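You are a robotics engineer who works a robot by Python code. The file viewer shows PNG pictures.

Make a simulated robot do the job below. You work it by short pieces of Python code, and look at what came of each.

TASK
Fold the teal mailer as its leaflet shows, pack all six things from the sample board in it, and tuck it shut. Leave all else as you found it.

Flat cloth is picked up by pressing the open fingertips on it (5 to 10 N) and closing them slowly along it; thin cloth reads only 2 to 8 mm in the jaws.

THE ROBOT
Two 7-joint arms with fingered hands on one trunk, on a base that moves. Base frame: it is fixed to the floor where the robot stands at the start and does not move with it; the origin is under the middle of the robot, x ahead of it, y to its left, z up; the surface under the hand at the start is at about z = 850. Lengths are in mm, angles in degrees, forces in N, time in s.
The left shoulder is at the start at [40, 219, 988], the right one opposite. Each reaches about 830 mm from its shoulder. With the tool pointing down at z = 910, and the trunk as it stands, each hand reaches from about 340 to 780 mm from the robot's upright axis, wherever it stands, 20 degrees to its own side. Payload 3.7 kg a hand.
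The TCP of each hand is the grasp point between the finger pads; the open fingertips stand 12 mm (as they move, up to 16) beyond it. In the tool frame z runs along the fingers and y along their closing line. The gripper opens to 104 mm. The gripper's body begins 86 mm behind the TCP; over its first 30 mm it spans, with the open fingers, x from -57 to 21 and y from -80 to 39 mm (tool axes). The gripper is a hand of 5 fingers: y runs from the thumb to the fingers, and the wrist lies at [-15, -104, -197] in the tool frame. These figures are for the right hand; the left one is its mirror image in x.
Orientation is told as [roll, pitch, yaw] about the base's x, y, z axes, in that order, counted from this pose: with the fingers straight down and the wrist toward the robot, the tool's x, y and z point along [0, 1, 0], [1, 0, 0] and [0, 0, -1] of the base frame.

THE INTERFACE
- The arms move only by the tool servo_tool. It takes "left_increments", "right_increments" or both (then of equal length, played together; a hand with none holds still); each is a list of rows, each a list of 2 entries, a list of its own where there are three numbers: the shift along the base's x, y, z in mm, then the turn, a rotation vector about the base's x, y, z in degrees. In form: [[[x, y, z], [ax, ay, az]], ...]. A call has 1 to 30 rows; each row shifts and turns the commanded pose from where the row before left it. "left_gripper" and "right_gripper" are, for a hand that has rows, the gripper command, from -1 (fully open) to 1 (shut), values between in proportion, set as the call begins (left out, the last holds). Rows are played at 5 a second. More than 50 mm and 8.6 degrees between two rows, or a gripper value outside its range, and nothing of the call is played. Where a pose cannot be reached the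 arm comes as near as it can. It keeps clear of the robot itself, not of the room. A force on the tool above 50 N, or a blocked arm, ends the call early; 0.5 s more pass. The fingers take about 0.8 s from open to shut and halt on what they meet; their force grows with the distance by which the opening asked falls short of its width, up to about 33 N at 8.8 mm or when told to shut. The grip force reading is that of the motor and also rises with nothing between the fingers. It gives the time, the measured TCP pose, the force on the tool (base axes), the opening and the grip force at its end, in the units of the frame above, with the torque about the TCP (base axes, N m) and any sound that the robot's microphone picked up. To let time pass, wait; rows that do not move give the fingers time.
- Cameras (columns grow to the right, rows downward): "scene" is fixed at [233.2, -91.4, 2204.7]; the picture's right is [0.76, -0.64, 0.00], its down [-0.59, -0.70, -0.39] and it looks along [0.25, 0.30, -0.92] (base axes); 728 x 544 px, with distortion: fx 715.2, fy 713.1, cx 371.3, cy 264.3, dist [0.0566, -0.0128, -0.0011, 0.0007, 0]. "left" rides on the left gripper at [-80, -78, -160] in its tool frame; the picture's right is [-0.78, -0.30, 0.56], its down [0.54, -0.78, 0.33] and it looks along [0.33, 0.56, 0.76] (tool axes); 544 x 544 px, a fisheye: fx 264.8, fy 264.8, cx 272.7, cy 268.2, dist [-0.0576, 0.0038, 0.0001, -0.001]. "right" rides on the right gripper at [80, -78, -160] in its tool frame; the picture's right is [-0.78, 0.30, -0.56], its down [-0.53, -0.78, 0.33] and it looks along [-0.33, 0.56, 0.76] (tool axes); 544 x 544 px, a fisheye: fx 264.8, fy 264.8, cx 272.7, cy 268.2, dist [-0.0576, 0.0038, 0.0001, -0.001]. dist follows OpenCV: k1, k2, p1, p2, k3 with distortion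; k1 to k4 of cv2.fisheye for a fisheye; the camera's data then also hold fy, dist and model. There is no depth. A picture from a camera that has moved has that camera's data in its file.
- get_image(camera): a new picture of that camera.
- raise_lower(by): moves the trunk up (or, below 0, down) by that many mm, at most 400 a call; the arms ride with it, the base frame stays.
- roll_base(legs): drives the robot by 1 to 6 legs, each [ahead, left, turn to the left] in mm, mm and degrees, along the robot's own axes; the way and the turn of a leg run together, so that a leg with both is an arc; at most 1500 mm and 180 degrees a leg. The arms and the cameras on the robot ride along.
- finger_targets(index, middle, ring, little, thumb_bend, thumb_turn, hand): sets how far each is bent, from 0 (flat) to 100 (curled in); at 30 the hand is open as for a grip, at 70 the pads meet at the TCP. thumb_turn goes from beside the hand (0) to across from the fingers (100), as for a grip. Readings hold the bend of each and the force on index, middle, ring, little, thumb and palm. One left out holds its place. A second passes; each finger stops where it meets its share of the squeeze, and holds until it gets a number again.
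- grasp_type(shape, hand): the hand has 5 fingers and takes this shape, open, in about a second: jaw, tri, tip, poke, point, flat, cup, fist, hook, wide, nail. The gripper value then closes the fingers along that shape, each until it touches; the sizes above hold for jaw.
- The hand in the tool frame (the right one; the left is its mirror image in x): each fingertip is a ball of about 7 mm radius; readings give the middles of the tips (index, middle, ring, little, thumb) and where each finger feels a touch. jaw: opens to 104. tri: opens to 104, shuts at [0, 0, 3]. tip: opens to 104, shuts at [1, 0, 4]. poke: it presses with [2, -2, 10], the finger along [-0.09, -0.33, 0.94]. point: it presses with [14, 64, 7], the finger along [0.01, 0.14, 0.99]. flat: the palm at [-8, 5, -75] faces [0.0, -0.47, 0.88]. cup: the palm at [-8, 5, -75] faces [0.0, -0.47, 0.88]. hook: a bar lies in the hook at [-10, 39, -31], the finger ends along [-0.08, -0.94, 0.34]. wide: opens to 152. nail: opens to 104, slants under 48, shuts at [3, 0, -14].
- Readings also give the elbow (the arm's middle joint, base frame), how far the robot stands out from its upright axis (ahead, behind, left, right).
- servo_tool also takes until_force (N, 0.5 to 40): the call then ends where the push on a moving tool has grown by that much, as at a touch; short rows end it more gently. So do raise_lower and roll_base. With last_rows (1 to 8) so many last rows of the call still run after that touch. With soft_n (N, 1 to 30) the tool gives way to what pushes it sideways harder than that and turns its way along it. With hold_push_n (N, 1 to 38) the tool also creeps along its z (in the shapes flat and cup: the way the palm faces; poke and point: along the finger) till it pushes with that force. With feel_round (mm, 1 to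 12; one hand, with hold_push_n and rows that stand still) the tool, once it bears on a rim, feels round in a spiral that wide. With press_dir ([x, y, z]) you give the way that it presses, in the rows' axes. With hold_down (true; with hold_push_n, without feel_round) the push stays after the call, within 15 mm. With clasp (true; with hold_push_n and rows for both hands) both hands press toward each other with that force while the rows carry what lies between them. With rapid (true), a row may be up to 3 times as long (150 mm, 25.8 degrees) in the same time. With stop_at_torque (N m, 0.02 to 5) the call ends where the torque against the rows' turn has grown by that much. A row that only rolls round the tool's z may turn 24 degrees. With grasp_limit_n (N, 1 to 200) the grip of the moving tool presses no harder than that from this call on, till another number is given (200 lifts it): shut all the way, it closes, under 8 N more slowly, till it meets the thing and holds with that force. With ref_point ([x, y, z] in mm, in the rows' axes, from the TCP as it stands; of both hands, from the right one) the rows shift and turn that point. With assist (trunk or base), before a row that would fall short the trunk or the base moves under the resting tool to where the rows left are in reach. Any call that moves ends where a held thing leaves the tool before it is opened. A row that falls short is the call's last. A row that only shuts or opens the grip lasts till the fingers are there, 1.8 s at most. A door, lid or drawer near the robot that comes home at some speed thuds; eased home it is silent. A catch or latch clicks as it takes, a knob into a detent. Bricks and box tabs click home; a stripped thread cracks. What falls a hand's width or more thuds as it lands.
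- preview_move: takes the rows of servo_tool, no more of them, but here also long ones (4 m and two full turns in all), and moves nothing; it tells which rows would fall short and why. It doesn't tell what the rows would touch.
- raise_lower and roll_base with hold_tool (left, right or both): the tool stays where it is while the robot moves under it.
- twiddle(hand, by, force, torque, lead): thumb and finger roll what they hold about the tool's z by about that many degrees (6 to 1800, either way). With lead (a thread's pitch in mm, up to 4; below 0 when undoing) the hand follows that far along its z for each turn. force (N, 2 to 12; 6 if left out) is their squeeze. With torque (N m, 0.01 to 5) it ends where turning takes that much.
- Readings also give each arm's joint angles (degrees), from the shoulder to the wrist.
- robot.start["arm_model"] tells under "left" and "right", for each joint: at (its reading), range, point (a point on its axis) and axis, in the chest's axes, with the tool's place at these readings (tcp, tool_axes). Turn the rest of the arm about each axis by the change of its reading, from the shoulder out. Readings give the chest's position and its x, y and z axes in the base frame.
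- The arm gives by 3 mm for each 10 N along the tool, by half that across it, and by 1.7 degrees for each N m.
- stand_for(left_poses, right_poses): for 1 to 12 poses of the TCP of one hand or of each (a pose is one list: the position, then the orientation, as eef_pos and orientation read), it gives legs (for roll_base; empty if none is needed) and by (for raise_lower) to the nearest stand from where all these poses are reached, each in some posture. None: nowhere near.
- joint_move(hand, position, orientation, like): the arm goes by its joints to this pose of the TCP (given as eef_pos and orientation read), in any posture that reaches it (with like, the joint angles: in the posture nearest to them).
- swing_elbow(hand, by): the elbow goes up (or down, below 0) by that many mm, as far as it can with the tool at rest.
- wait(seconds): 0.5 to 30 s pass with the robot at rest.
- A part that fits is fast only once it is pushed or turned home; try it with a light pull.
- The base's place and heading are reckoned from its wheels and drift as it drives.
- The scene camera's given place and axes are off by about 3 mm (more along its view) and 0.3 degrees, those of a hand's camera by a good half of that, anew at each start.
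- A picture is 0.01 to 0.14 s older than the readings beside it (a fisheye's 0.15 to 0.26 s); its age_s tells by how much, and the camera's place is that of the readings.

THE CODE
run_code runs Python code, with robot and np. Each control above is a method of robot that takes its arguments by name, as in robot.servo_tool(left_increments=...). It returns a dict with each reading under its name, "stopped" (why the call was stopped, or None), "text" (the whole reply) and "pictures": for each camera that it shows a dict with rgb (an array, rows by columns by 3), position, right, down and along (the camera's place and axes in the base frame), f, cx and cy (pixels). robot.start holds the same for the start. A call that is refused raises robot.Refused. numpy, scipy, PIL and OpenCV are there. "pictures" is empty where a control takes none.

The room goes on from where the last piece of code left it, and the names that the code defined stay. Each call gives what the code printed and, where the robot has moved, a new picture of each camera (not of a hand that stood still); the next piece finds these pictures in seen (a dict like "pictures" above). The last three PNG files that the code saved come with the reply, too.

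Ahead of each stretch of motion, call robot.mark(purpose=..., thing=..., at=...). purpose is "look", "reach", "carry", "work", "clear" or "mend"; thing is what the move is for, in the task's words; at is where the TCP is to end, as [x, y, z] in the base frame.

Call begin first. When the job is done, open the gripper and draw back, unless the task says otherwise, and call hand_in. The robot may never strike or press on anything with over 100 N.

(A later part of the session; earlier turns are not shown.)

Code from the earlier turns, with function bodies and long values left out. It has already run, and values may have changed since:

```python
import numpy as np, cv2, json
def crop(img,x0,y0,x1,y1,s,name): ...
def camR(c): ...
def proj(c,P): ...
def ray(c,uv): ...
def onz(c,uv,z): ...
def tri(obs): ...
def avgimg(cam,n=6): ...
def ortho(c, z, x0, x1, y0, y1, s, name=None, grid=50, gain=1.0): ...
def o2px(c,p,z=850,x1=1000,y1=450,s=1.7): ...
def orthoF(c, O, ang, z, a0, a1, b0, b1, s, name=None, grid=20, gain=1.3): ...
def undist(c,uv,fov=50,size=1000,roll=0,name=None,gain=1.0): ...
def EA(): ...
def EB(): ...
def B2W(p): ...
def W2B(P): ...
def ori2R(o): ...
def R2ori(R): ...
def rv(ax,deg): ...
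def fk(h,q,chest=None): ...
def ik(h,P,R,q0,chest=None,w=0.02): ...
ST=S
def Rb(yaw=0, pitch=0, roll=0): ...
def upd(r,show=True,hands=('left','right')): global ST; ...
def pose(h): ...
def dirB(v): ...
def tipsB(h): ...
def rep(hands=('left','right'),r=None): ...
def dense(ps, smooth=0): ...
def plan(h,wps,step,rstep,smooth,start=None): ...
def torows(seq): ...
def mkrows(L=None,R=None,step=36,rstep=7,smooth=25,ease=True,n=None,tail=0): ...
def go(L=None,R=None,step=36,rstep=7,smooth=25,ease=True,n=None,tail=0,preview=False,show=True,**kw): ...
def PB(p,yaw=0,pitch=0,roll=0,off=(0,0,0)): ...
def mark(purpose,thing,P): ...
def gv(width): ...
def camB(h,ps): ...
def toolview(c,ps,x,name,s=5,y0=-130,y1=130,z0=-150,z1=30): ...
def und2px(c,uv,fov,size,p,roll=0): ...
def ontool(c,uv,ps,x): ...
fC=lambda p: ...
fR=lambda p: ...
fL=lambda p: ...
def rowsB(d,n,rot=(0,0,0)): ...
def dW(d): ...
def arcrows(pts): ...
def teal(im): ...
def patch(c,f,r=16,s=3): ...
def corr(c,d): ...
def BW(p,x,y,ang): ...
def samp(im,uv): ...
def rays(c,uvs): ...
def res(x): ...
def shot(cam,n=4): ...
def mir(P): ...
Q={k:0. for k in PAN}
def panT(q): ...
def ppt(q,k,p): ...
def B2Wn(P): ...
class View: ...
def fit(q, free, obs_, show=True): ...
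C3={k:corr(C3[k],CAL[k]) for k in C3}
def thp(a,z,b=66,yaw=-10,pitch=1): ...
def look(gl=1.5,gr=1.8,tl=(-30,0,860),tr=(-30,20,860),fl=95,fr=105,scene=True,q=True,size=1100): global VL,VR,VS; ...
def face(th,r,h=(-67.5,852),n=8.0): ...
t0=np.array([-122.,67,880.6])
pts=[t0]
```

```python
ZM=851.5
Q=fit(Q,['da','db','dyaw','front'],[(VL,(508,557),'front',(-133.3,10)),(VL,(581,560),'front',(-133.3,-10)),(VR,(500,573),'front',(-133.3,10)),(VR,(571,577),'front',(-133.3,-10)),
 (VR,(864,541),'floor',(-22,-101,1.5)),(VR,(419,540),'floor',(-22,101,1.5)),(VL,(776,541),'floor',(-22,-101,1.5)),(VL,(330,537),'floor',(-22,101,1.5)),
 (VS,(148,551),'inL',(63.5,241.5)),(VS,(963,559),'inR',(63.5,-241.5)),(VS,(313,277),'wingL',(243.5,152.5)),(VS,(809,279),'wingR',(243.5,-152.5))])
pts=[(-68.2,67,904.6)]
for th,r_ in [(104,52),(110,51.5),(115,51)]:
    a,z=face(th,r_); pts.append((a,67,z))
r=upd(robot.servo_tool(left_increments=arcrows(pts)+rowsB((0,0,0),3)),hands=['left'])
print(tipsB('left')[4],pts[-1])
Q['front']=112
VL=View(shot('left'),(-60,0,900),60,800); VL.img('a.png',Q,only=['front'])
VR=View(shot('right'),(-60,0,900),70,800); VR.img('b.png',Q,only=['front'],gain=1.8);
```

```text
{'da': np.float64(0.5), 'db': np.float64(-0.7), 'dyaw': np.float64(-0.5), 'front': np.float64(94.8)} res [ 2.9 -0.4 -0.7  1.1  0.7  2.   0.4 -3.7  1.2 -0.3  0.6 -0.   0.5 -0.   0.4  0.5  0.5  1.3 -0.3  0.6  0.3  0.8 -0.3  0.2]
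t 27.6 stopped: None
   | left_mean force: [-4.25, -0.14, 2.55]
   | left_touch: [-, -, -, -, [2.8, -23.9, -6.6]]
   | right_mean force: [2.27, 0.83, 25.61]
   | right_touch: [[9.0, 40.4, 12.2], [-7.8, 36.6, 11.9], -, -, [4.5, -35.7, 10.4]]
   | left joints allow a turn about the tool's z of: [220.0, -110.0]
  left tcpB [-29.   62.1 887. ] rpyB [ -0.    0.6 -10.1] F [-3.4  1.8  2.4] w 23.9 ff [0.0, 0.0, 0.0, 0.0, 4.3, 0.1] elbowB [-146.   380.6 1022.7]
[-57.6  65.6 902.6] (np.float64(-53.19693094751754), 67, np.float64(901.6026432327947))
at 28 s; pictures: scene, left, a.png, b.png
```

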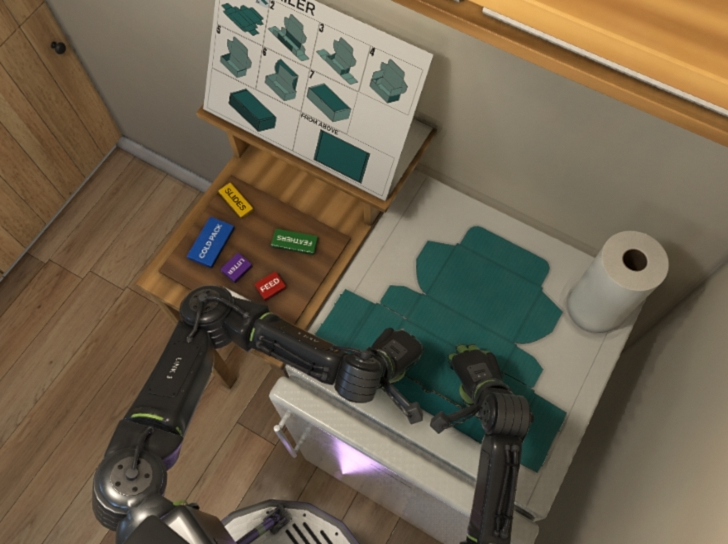

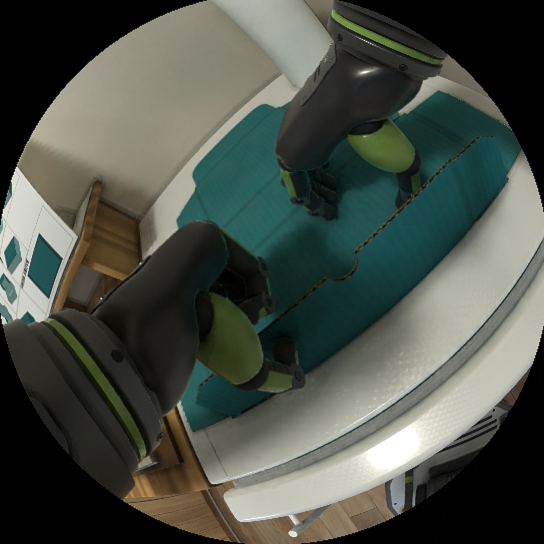

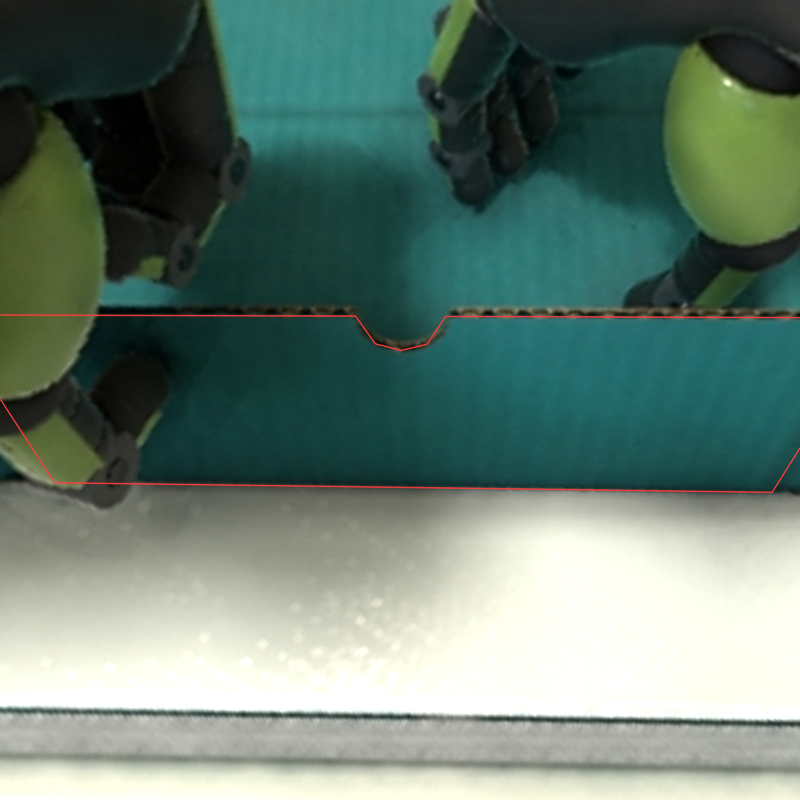

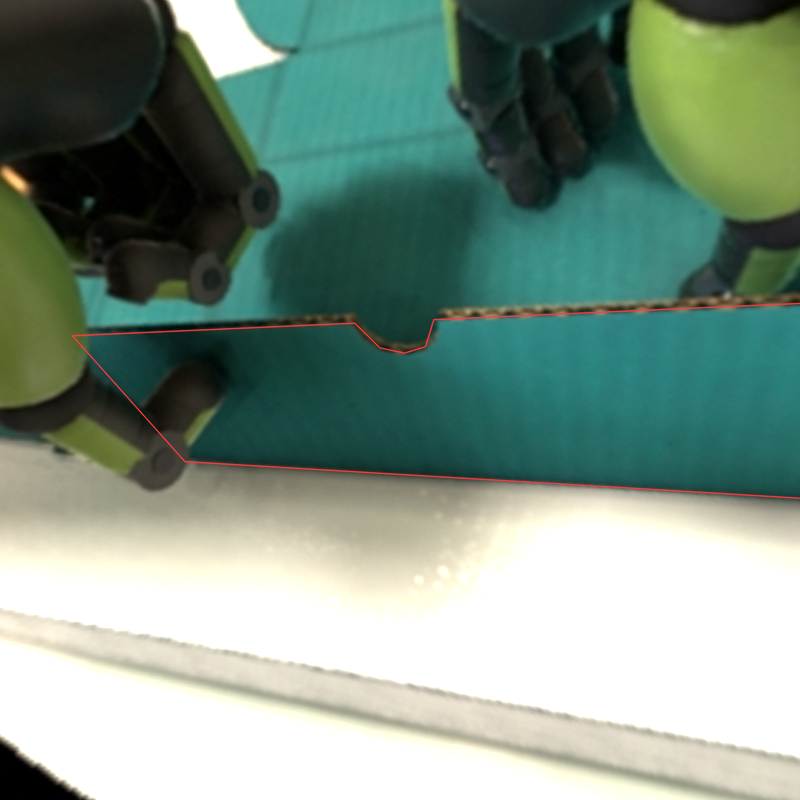

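```python
mark('clear','front wall of the mailer',thp(-81,903))
r=upd(robot.servo_tool(left_increments=rowsB((-27,0,2),3)+rowsB((0,0,0),3)),hands=['left'])
print(tipsB('left')[4])
Q['front']=90
VL=View(shot('left'),(-60,0,900),60,800); VL.img('a.png',Q,only=['front'])
VR=View(shot('right'),(-60,0,900),70,800); VR.img('b.png',Q,only=['front'],gain=1.8);
```

```text
t 28.9 stopped: None
   | left_mean force: [-1.46, -1.09, -0.39]
   | left_touch: [-, -, -, -, [-1.2, -21.7, -15.9]]
   | right_mean force: [1.47, 0.7, 26.41]
   | right_touch: [[9.4, 40.0, 11.9], [-7.3, 37.3, 11.5], -, -, [5.7, -36.6, 11.1]]
   | left joints allow a turn about the tool's z of: [230.0, -100.0]
  left tcpB [-55.2  63.7 887.6] rpyB [  0.1   0.6 -10. ] F [-1.8 -1.4 -0.6] w 23.5 ff [0.1, 0.0, 0.0, 0.0, 1.6, 0.1] elbowB [-151.3  378.8 1020.8]
[-84.7  66.8 902.9]
at 29 s; pictures: scene, left, a.png, b.png
```

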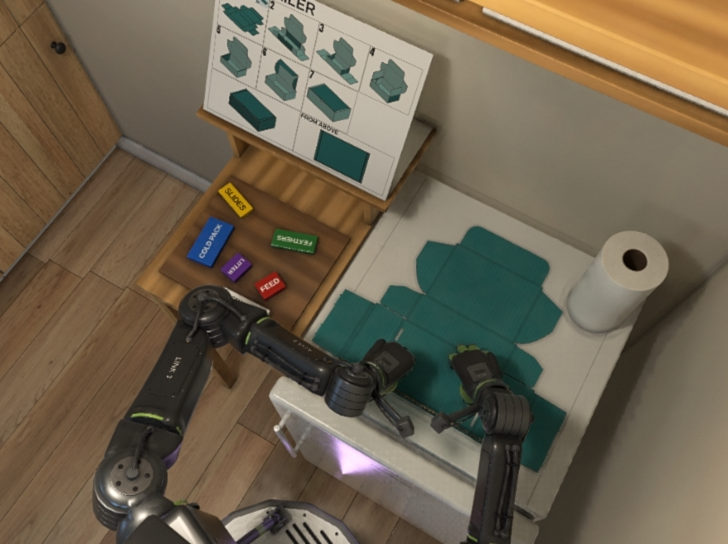

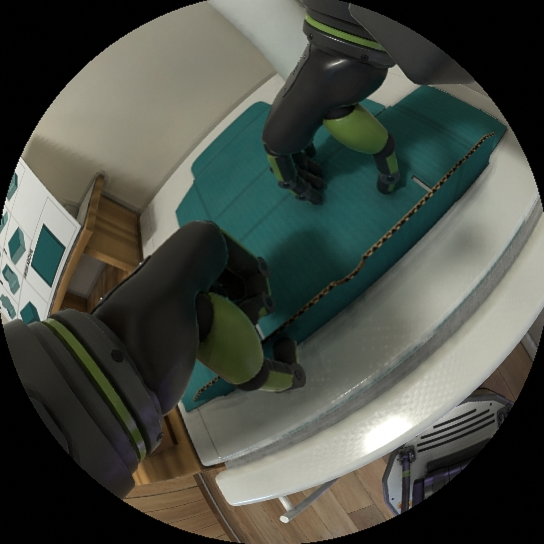

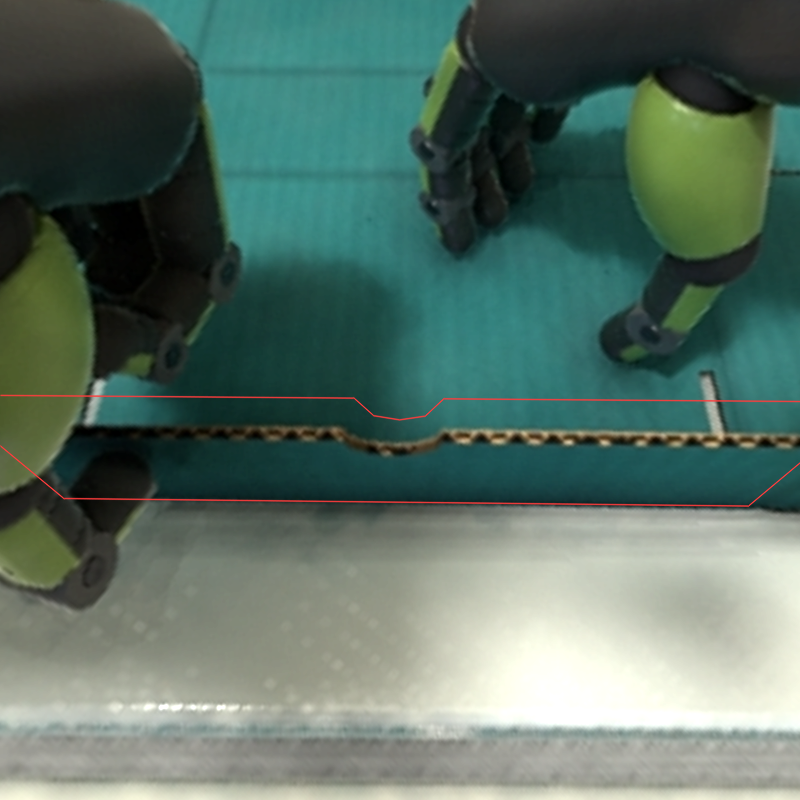

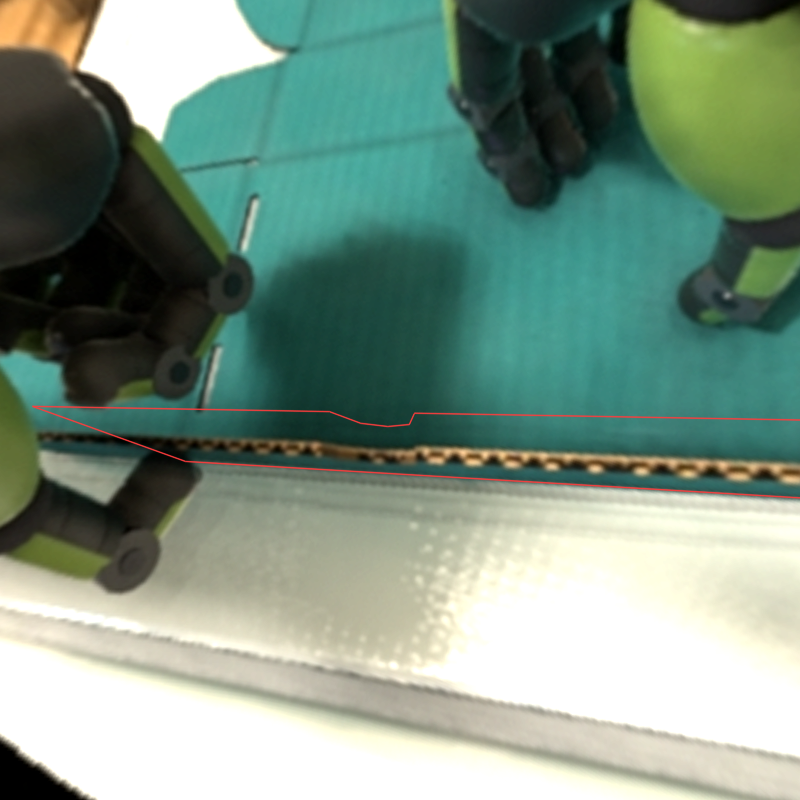

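```python
for i in range(2):
    r=upd(robot.wait(seconds=1.5),False); print(ST['time'],dirB(ST['left_force']),ST['left_finger forces'],ST['left_moment'])
```

```text
30.4 [-2.4 -1.8 -0.3] [0.0, 0.0, 0.0, 0.0, 1.5, 0.0] [0.01, -0.04, 0.01]
31.9 [-1.3 -0.7 -0.8] [0.1, 0.1, 0.0, 0.1, 1.6, 0.0] [0.03, -0.05, 0.0]
at 32 s; pictures: scene
```

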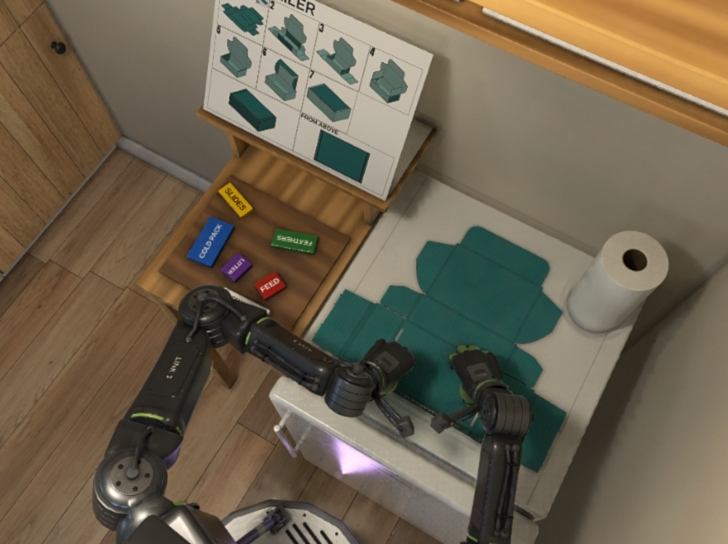

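```python
mark('reach','teal mailer',PB((6,-40,864),88))
upd(robot.servo_tool(left_increments=rowsB((-20,0,-6),2)),hands=['left'])
P,R=pose('right')
go(None,[(P+np.array([0,0,16.]),R),PB((6,-40,880),88),PB((6,-40,874),88)],step=20,smooth=6)
print(tipsB('right'),tipsB('left')[4])
Q['front']=63
VL=View(shot('left'),(-60,0,900),70,900); VL.img('a.png',Q,only=['front','floor']);
```

```text
t 33.4 stopped: None
   | left_touch: [-, -, -, -, [-0.2, -23.2, -18.0]]
   | right_touch: [[8.7, 40.2, 12.3], [-8.1, 36.6, 11.8], -, -, [4.7, -36.6, 11.6]]
   | left joints allow a turn about the tool's z of: [240.0, -90.0]
  left tcpB [-71.3  62.9 880.7] rpyB [  0.1   0.7 -10.1] F [-0.3  1.  -0.3] w 23.5 ff [0.0, 0.0, 0.0, 0.0, 0.9, 0.0] elbowB [-149.4  381.6 1013.4]
t 35.4 stopped: None
   | left_touch: [-, -, -, -, [-0.3, -22.2, -18.0]]
   | right_touch: [[8.5, 41.3, 11.9], [-9.0, 36.3, 11.6], -, -, [3.8, -44.6, 10.7]]
   | right joints allow a turn about the tool's z of: [160.0, 0.0]
  right tcpB [  7.8 -40.5 864.4] rpyB [ 0.  -0.3 87.8] F [ 2.1 -2.2 13.9] w 61.4 ff [2.5, 7.9, 0.1, 0.1, 4.4, 0.0] elbowB [-277.6 -163.9 1060.7]
[[  2.5  -2.6 860.3]
 [ 20.3  -5.  860.1]
 [ 36.6  -2.7 865. ]
 [ 52.6  -1.4 876.5]
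 [  4.9 -80.6 861.3]] [-98.6  67.3 895.9]
at 35 s; pictures: scene, right, left, a.png
```

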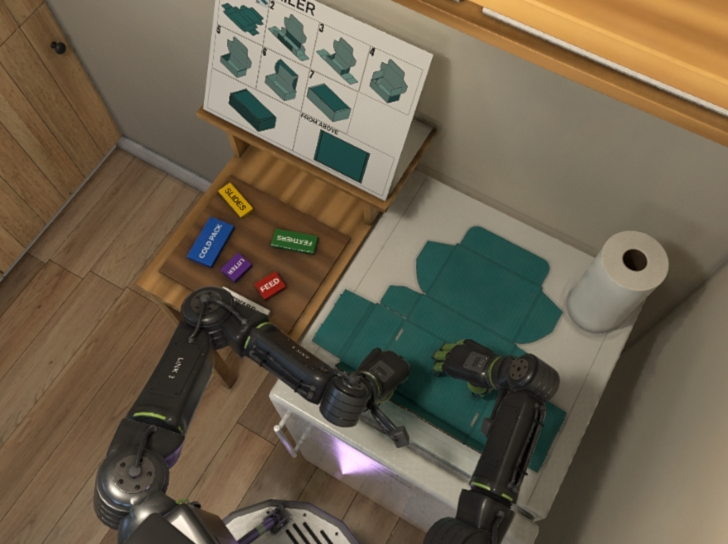

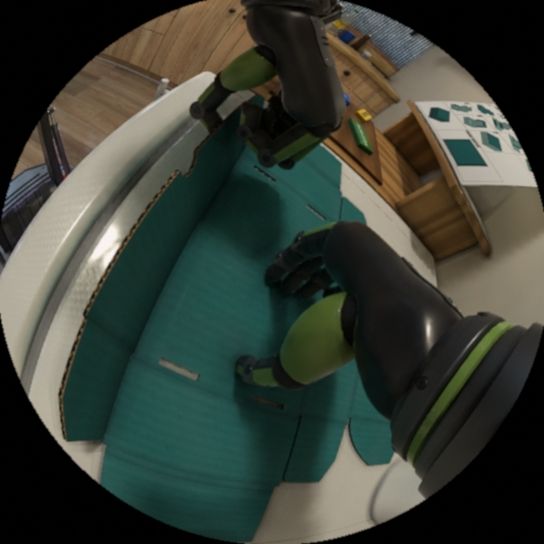

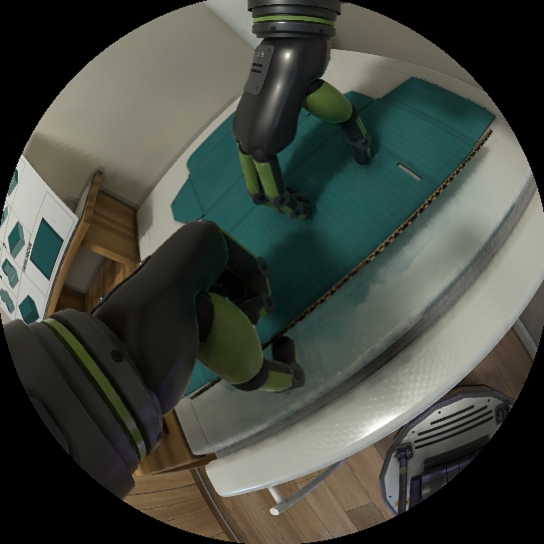

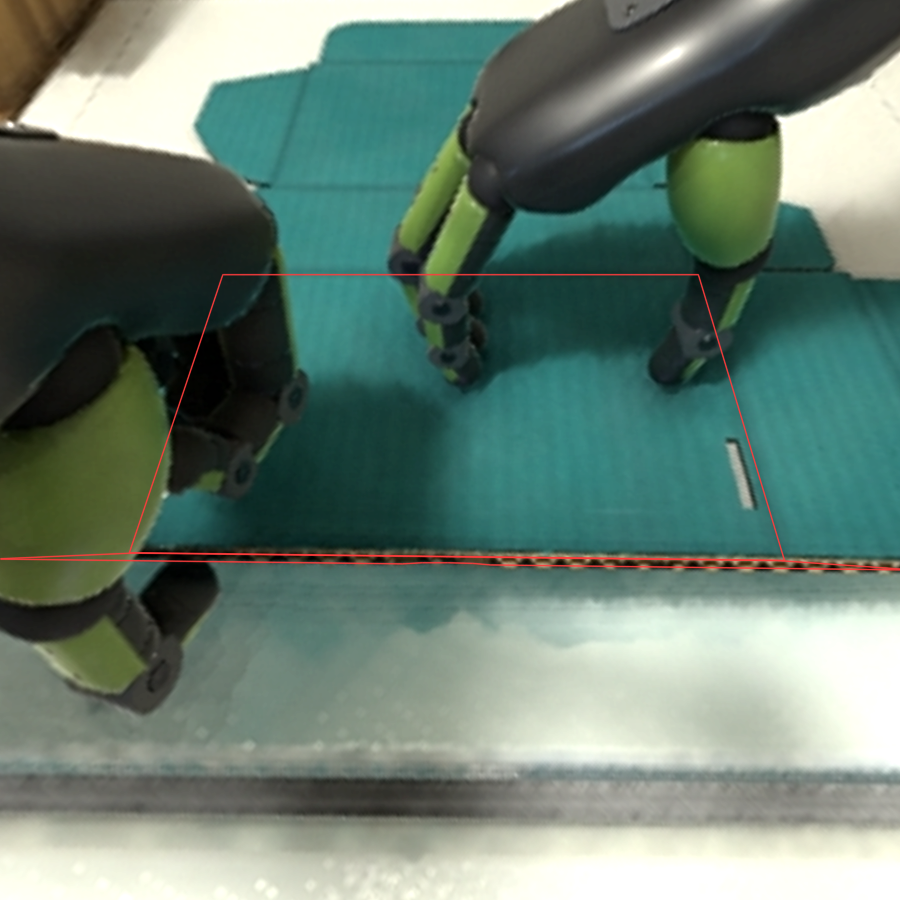

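```python
mark('work','front wall of the mailer',thp(-25,874))
upd(robot.servo_tool(right_increments=rowsB((0,0,0),2),hold_push_n=24,hold_down=True),False)
t0=tipsB('left')[4]; b0=t0[1]
def nailface(th,r,h=(-68.3,851.5)):
    # ball centre so that ball or nail corner lies on the wall's outer face
    t=np.radians(th); n=np.array([-np.sin(t),-np.cos(t)]); e=np.array([-np.cos(t),np.sin(t)])
    nl=np.array([5.1,-8.7]); d=max(7,-(nl@n))+1.5
    return np.array(h)+r*e+d*n
pts=[t0]
for th,r_ in [(75,52),(90,52),(105,52),(118,51),(130,50),(141,49),(151,48),(160,47),(168,47)]:
    a,z=nailface(th,r_); pts.append((a,b0,z))
print(np.array(pts))
r=upd(robot.servo_tool(left_increments=arcrows(pts)+rowsB((0,0,0),3)))
print(tipsB('left')[4])
Q['front']=163
VL=View(shot('left'),(-40,0,870),70,900); VL.img('a.png',Q,only=['front','floor'])
VR=View(shot('right'),(-40,-40,870),90,900); VR.img('b.png',Q,only=['front','floor','efR'],gain=1.8);
```

```text
[[-98.9  67.1 895.8]
 [-90.   67.1 899.5]
 [-76.8  67.1 903.5]
 [-63.2  67.1 904. ]
 [-53.3  67.1 901.3]
 [-44.6  67.1 896.9]
 [-37.4  67.1 891.3]
 [-31.9  67.1 884.9]
 [-28.   67.1 878.3]
 [-24.6  67.1 872.1]]
t 39.2 stopped: None
   | left_mean force: [-19.49, -2.44, 27.09]
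   | left_touch: [-, -, -, -, [2.7, -26.0, -5.7]]
   | right_mean force: [6.32, -0.98, 22.61]
   | right_touch: [[9.9, 39.3, 11.4], [-7.2, 38.8, 11.4], -, -, [2.0, -44.0, 11.3]]
   | left joints allow a turn about the tool's z of: [200.0, -120.0]
  left tcpB [ -5.9  62.2 872.1] rpyB [ -0.2   1.1 -10.5] F [-20.    4.6  26.9] w 25.7 ff [0.0, 0.1, 0.1, 0.0, 33.7, 0.0] elbowB [-150.4  376.9 1017.5]
  right tcpB [  5.3 -38.7 863.7] rpyB [-1.  -0.2 87.9] F [ 7.3 -1.7 24. ] w 62.3 ff [2.5, 13.3, 0.0, 0.0, 8.3, 0.1] elbowB [-273.8 -162.8 1063.7]
[-36.5  67.9 886.6]
at 39 s; pictures: scene, right, left, a.png, b.png
```

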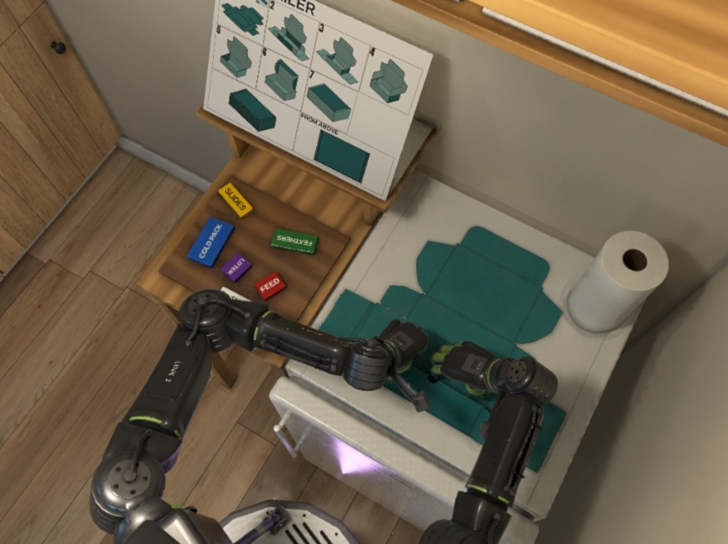

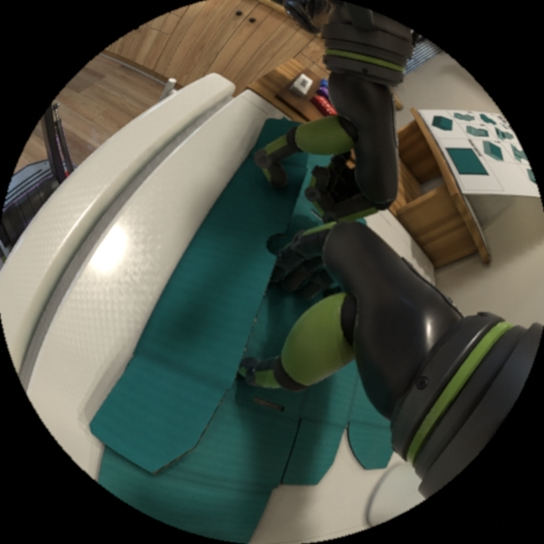

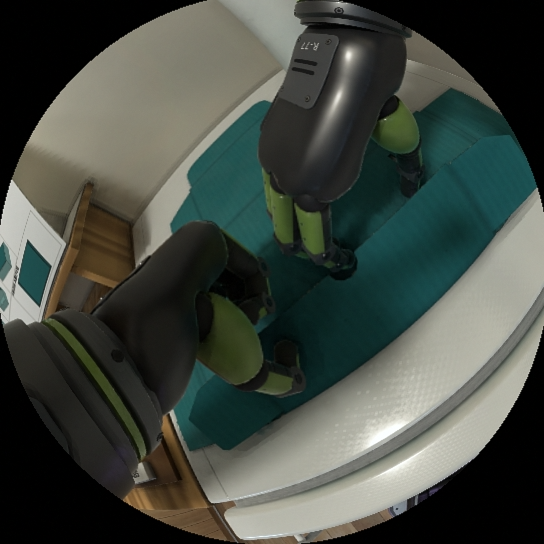

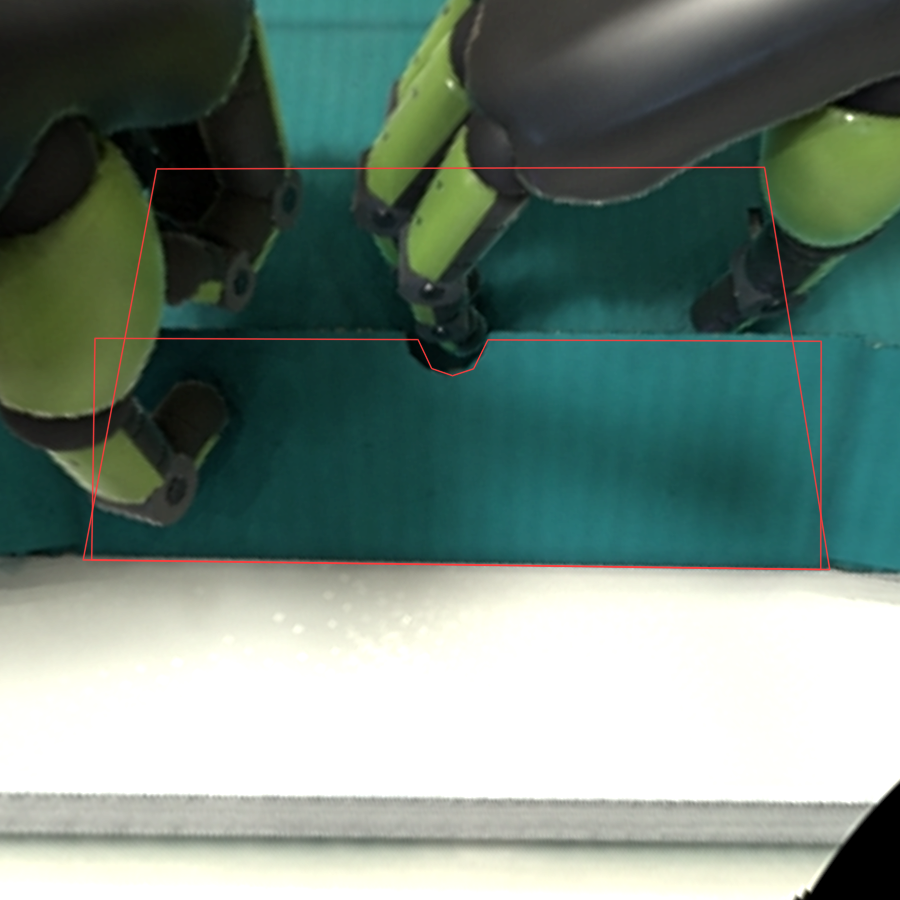

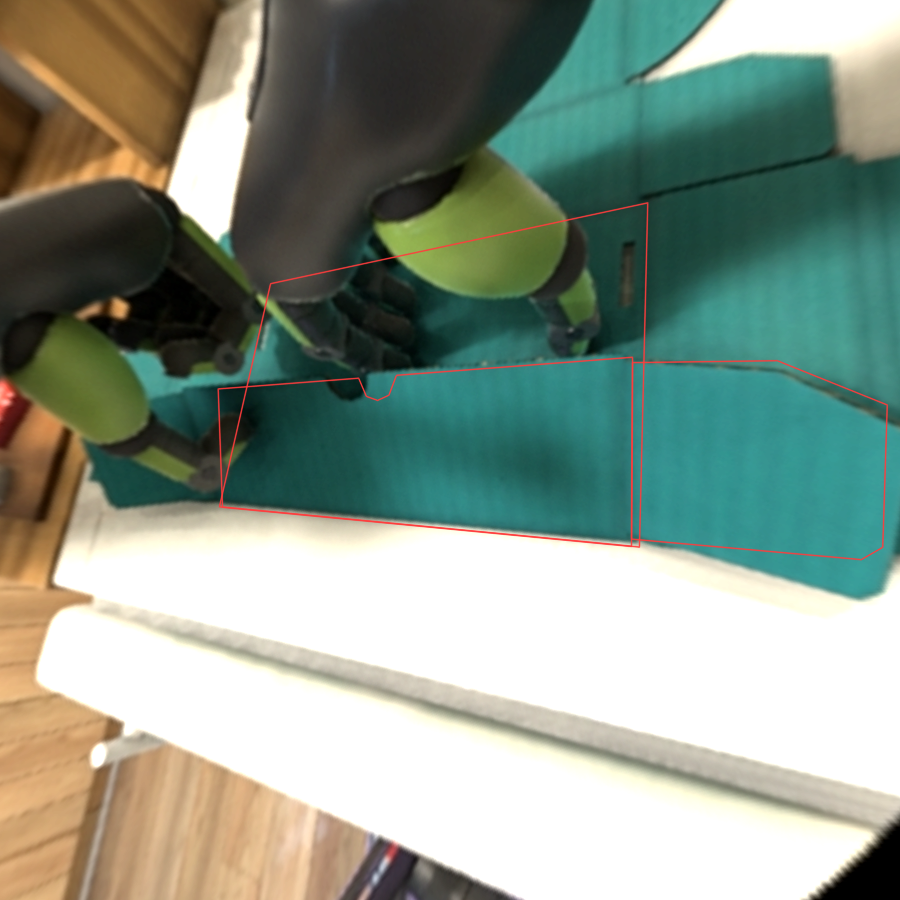

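```python
pts=[(-24.6,b0,872.1)]
for th,r_ in [(148,47),(130,49),(110,51),(96,52),(86,52)]:
    a,z=nailface(th,r_); pts.append((a,b0,z))
mark('clear','front wall of the mailer',thp(pts[-1][0],pts[-1][2]))
r=upd(robot.servo_tool(left_increments=arcrows(pts)+rowsB((0,0,0),2)))
print(tipsB('left')[4],pts[-1])
Q['front']=86
VL=View(shot('left'),(-40,0,870),90,1000); VL.img('a.png',Q,only=['front','floor','efR','efL'])
VR=View(shot('right'),(-40,-40,870),100,1000); VR.img('b.png',Q,only=['front','floor','efR'],gain=1.8);
```

```text
t 40.7 stopped: None
   | left_mean force: [-0.56, -0.02, -0.14]
   | left_touch: [-, -, -, -, [-0.5, -21.5, -16.9]]
   | right_mean force: [0.07, -1.28, 24.15]
   | right_touch: [[8.5, 41.6, 11.8], [-8.5, 37.8, 11.4], -, -, [3.9, -45.0, 11.1]]
   | left joints allow a turn about the tool's z of: [230.0, -100.0]
  left tcpB [-53.1  64.7 887.8] rpyB [  0.1   0.5 -10.1] F [-0.4  0.6 -0.2] w 23.4 ff [0.1, 0.1, 0.0, 0.0, 0.3, 0.0] elbowB [-151.9  382.3 1021.7]
  right tcpB [  6.7 -39.3 864. ] rpyB [-0.4 -0.1 88.9] F [-0.8 -1.1 24.1] w 62.8 ff [3.2, 14.5, 0.0, 0.0, 6.1, 0.0] elbowB [-273.6 -160.  1065.8]
[-81.   69.1 902.8] (np.float64(-80.40663106190301), np.float64(67.0901491055224), np.float64(902.7804005866858))
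at 41 s; pictures: scene, left, a.png, b.png
```

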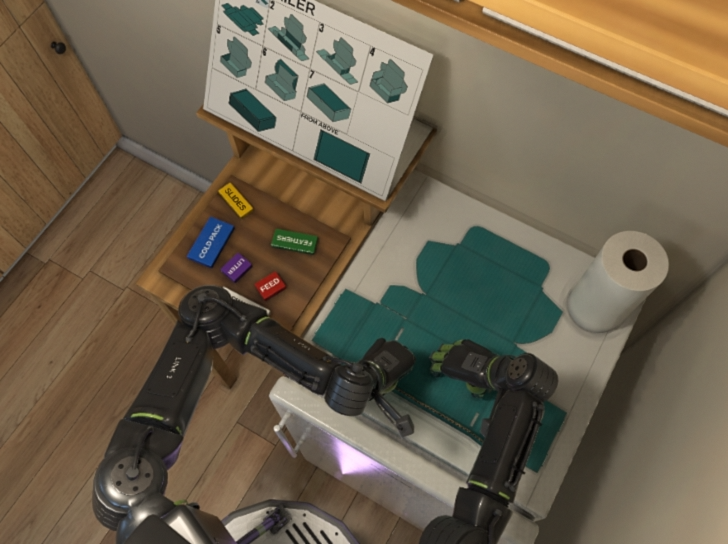

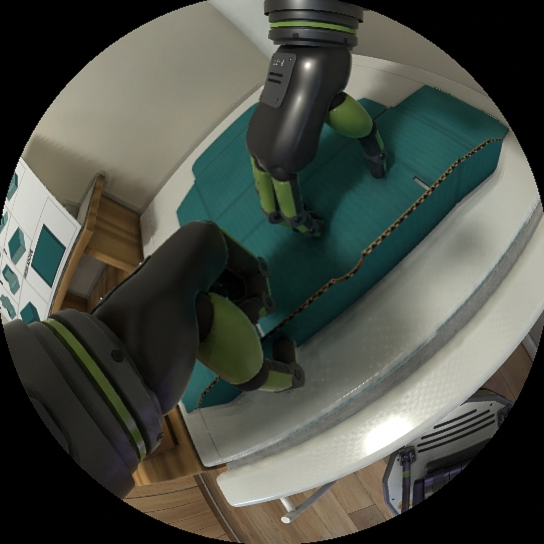

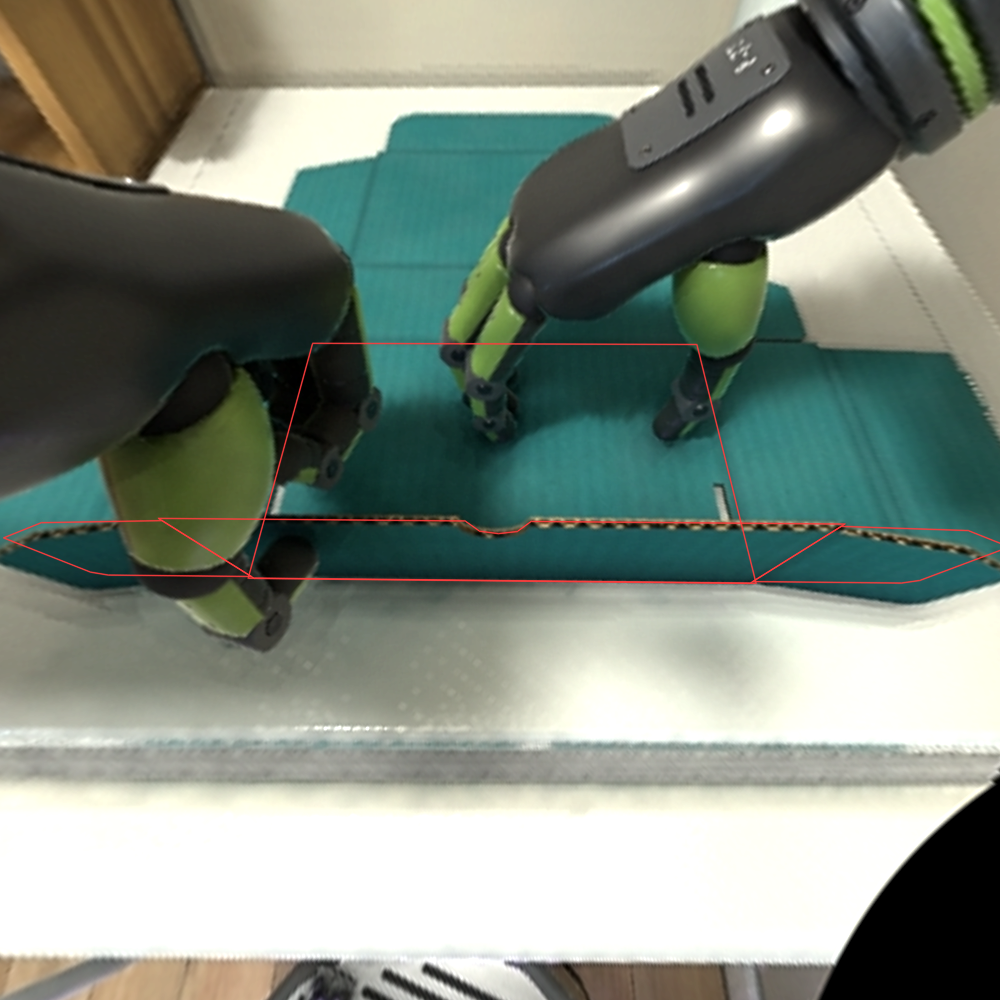

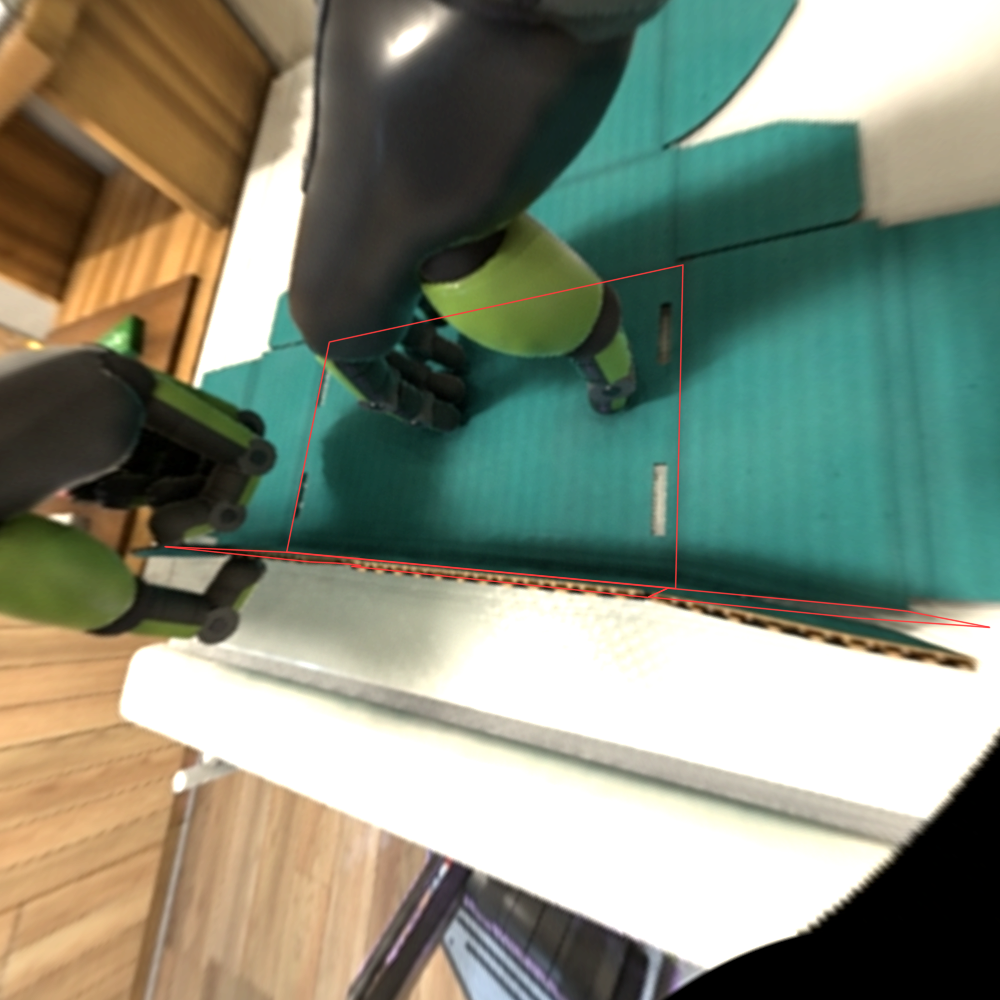

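```python
Q.update(front=83,efL=-9,efR=-9)
IX=np.array([-1.7,26.3,-12.8])
edge=ppt(Q,'wingL',(253.8,122)); nrm=np.array([0.95,0.32,0])
tgt=edge+nrm*13; tgt[2]=872
pH=PB(tgt,18,12,off=IX)
P,R=pose('left')
wp=[(P+dW((-8,0,38)),R),PB((60,105,950),5,6,off=IX),PB(tgt+[0,0,40],18,12,off=IX),pH]
s=go(wp,preview=True)
mark('reach','lid and back wall of the mailer',pH)
go(wp,left_gripper=gv(40))
print(ST['left_shape'],ST['left_fingertips'],tipsB('left')[[0,4]],ST['left_joint angles'])
VL=View(shot('left'),(235,110,852),60,1000); VL.img('a.png',Q,gain=1.6)
VR=View(shot('right'),(-40,-40,870),100,1000); VR.img('b.png',Q,only=['front','floor','efR'],gain=1.8);
```

```text
12 rows; left hand would fall short: row 10, 11 (row 10: joint 4 at its end (1 is at the shoulder); short by 9.0 mm and 1.0 degrees; no clear posture reaches the last pose from here; it does with the base 100.0 mm ahead and 0.0 to the left; it does with the tool turned by [-3.0, -29.0, 4.0] degrees about the base axes; with assist the robot looks for a place from which the rows are in reach)
left fingertips at the last pose, as now bent (base frame): [[740.0, 278.0, 917.0], [737.0, 294.0, 912.0], [726.0, 306.0, 922.0], [720.0, 315.0, 928.0], [719.0, 267.0, 886.0]]
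t 43.3 stopped: None
   | left hand out of reach, approached as far as the arm can: row 10 (row 10: the arm is stretched; short by 7.0 mm and 0.0 degrees)
   | right_touch: [[8.6, 41.1, 12.4], [-8.0, 38.0, 11.8], -, -, [3.2, -43.3, 10.5]]
   | left joints allow a turn about the tool's z of: [40.0, 0.0]
  left tcpB [210.1 114.2 908.3] rpyB [-0.  11.7 16.2] F [ 0.4  0.6 -0.3] w 39.5 ff [0.0, 0.0, 0.1, 0.1, 0.0, 0.1] elbowB [-133.6  204.5 1114.1]
nail [[-0.8, 27.6, -14.5], [9.3, -3.5, -47.5], [25.2, -6.3, -56.3], [36.4, -8.7, -62.3], [-2.1, -27.9, -15.6]] [[239.1 121.8 916.9]
 [187.5 105.4 929.2]] [87.7, 7.4, -61.1, 11.2, 45.3, -73.3, 40.4]
at 43 s; pictures: scene, left, a.png, b.png
```

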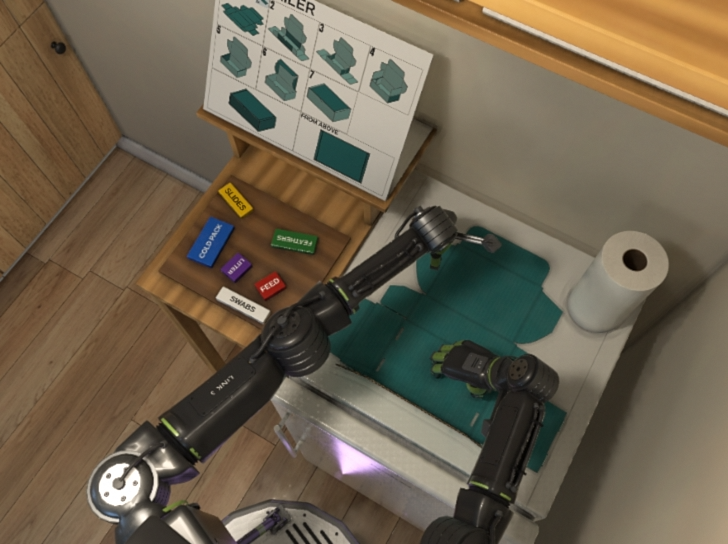

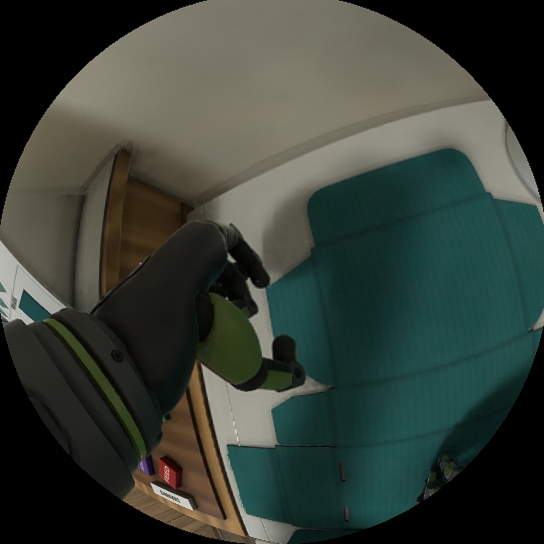

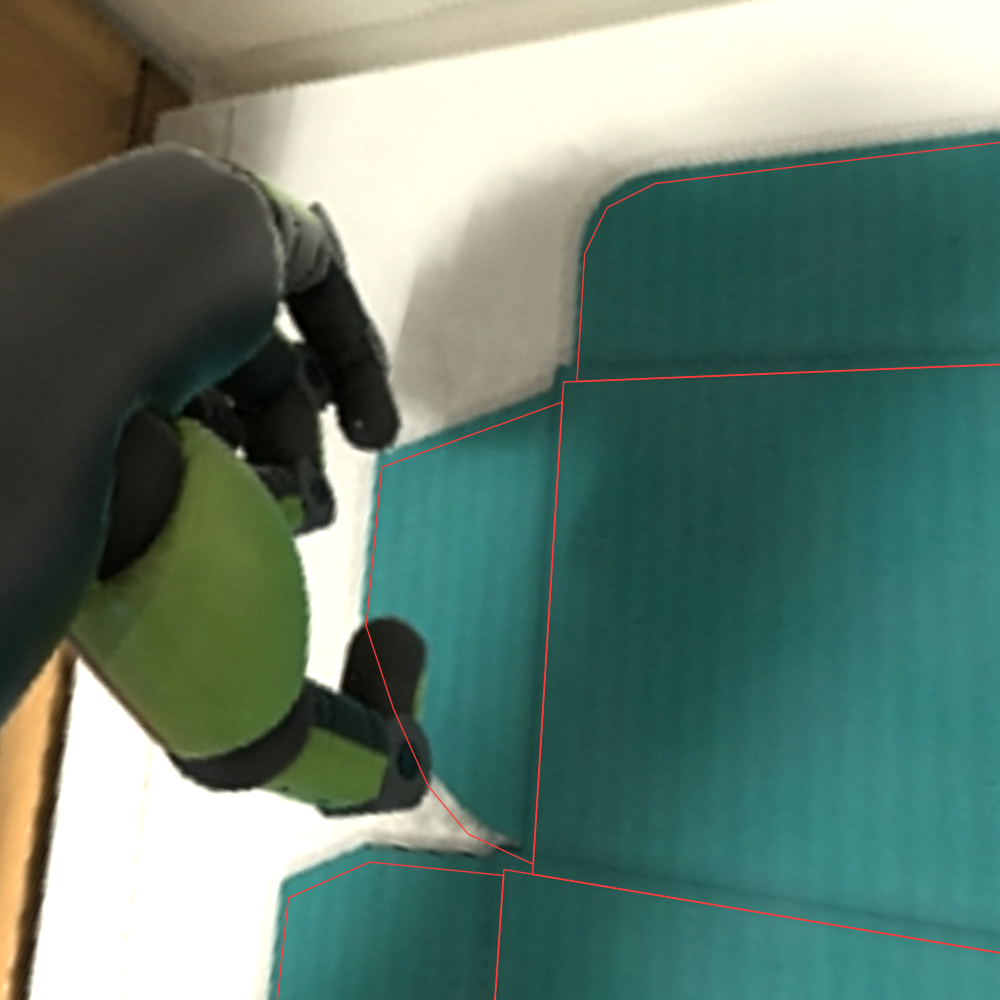

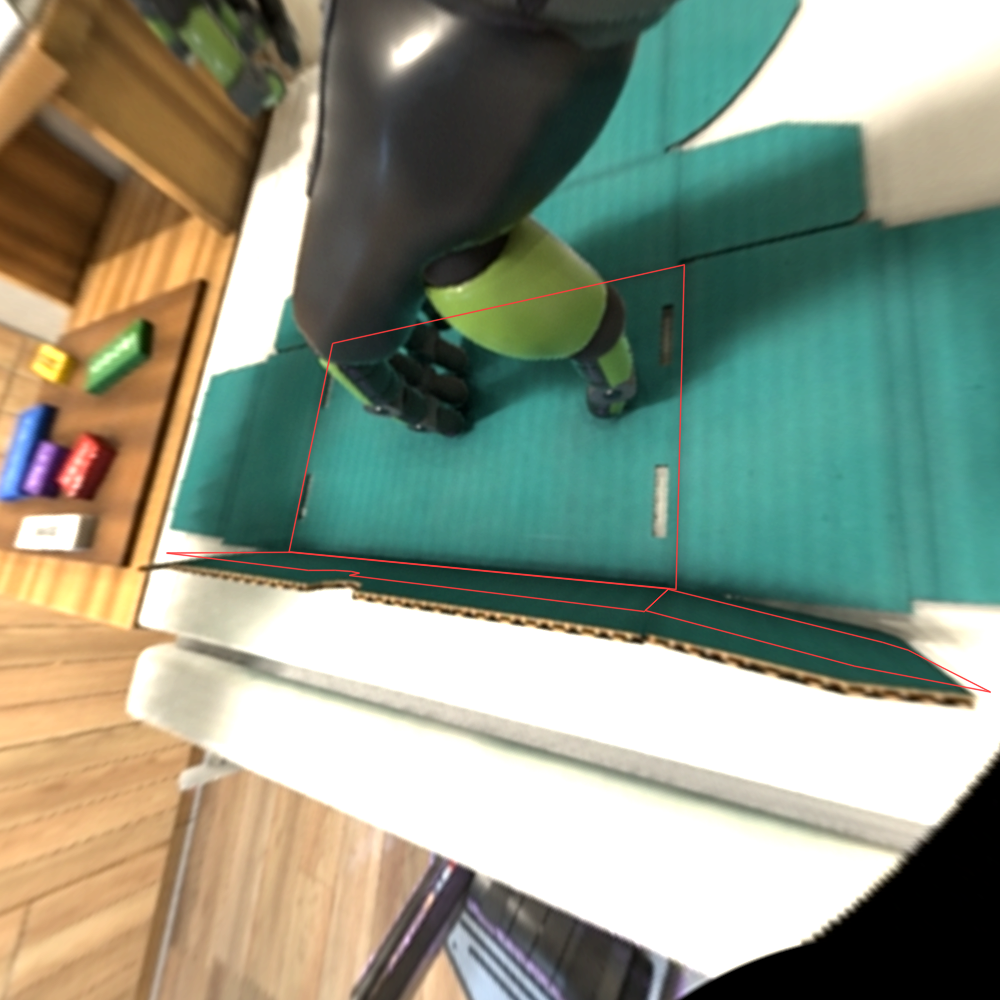

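```python
Q=fit(Q,['da','db','dyaw','front','efR'],[(VL,(377,455),'wingL',(243.5,152.5,1.5)),(VL,(557,367),'lid',(268.5,96,1.5)),(VR,(661,466),'floor',(-22,-101,1.5)),(VR,(659,536),'floor',(-51,-101,1.5)),(VR,(667,306),'floor',(51,-101,1.5)),(VR,(643,639),'front',(-133.3,-104)),(VR,(355,597),'front',(-133.3,-10)),(VR,(973,702),'efR',(-115,-169))])
IX=np.array(ST['left_fingertips'][0])
edge=ppt(Q,'wingL',(253.8,122)); print(edge)
for yaw,pt,ro in [(18,12,0),(18,6,0),(18,0,0),(5,0,0),(5,5,0),(0,8,0)]:
    ps=PB(np.r_[(edge+nrm*11)[:2],859.5],yaw,pt,ro,off=IX)
    q,e,er=ik('left',ps[0],ps[1],np.array(ST['left_joint angles'])); print(yaw,pt,q,round(e,1))
print(ST['chest position'],W2B(ST['chest position']))
print('base front',W2B(onz(C3['left'],View(C3['left'],(-50,0,852),95,1200).uv((540,985)),250)))
```

```text
{'da': np.float64(1.8), 'db': np.float64(-0.3), 'dyaw': np.float64(-0.6), 'front': np.float64(75.9), 'efR': np.float64(-8.0)} res [ 1.1  1.7  2.1  2.1  1.5  1.4 -0.1  0.4  3.   1.3 -0.4 -1.2  2.9 -3.  -1.7  1.8]
[256.7 119.2 851.5]
18 12 [ 83.1   6.7 -62.7   7.5  46.3 -64.4  42. ] 21.8
18 6 [ 82.1   5.7 -63.    7.5  41.5 -60.9  45.2] 11.1
18 0 [ 81.2   4.6 -66.4   7.6  38.9 -57.4  49.4] 1.0
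5 0 [ 76.6  16.  -63.6  27.9  41.2 -59.   40.6] 0.0
5 5 [ 81.8   7.7 -60.4   7.6  46.  -56.4  28.6] 3.1
0 8 [ 82.2   8.8 -58.5   7.6  49.2 -57.7  20.6] 8.3
[0.8, -0.5, 1118.3] [-549.4   96.2 1118.3]
base front [-304.3   81.4  250. ]
at 43 s; pictures: none, as the robot has not moved
```

```python
YW,PT=3,-1
nrm=np.array([0.97,0.24,0])
tgt=edge+nrm*11; tgt[2]=866
pH=PB(tgt,YW,PT,off=IX)
wp=[PB(tgt+[0,0,18],YW,PT,off=IX),pH]
s=go(wp,preview=True)
mark('reach','lid and back wall of the mailer',pH)
upd(robot.finger_targets(thumb_turn=15,thumb_bend=40,hand='left'),False)
print(ST['left_fingertips'],ST['left_bend'])
```

```text
4 rows; every row is in reach
left fingertips at the last pose, as now bent (base frame): [[763.0, 298.0, 865.0], [730.0, 295.0, 897.0], [720.0, 309.0, 906.0], [715.0, 319.0, 912.0], [712.0, 276.0, 865.0]]
[[-0.8, 27.6, -14.5], [9.3, -3.5, -47.5], [25.2, -6.3, -56.3], [36.4, -8.7, -62.3], [-23.0, -42.1, -0.4]] [64.0, 93.0, 95.0, 96.0, 35.0, 93.0]
at 45 s; pictures: scene, left
```

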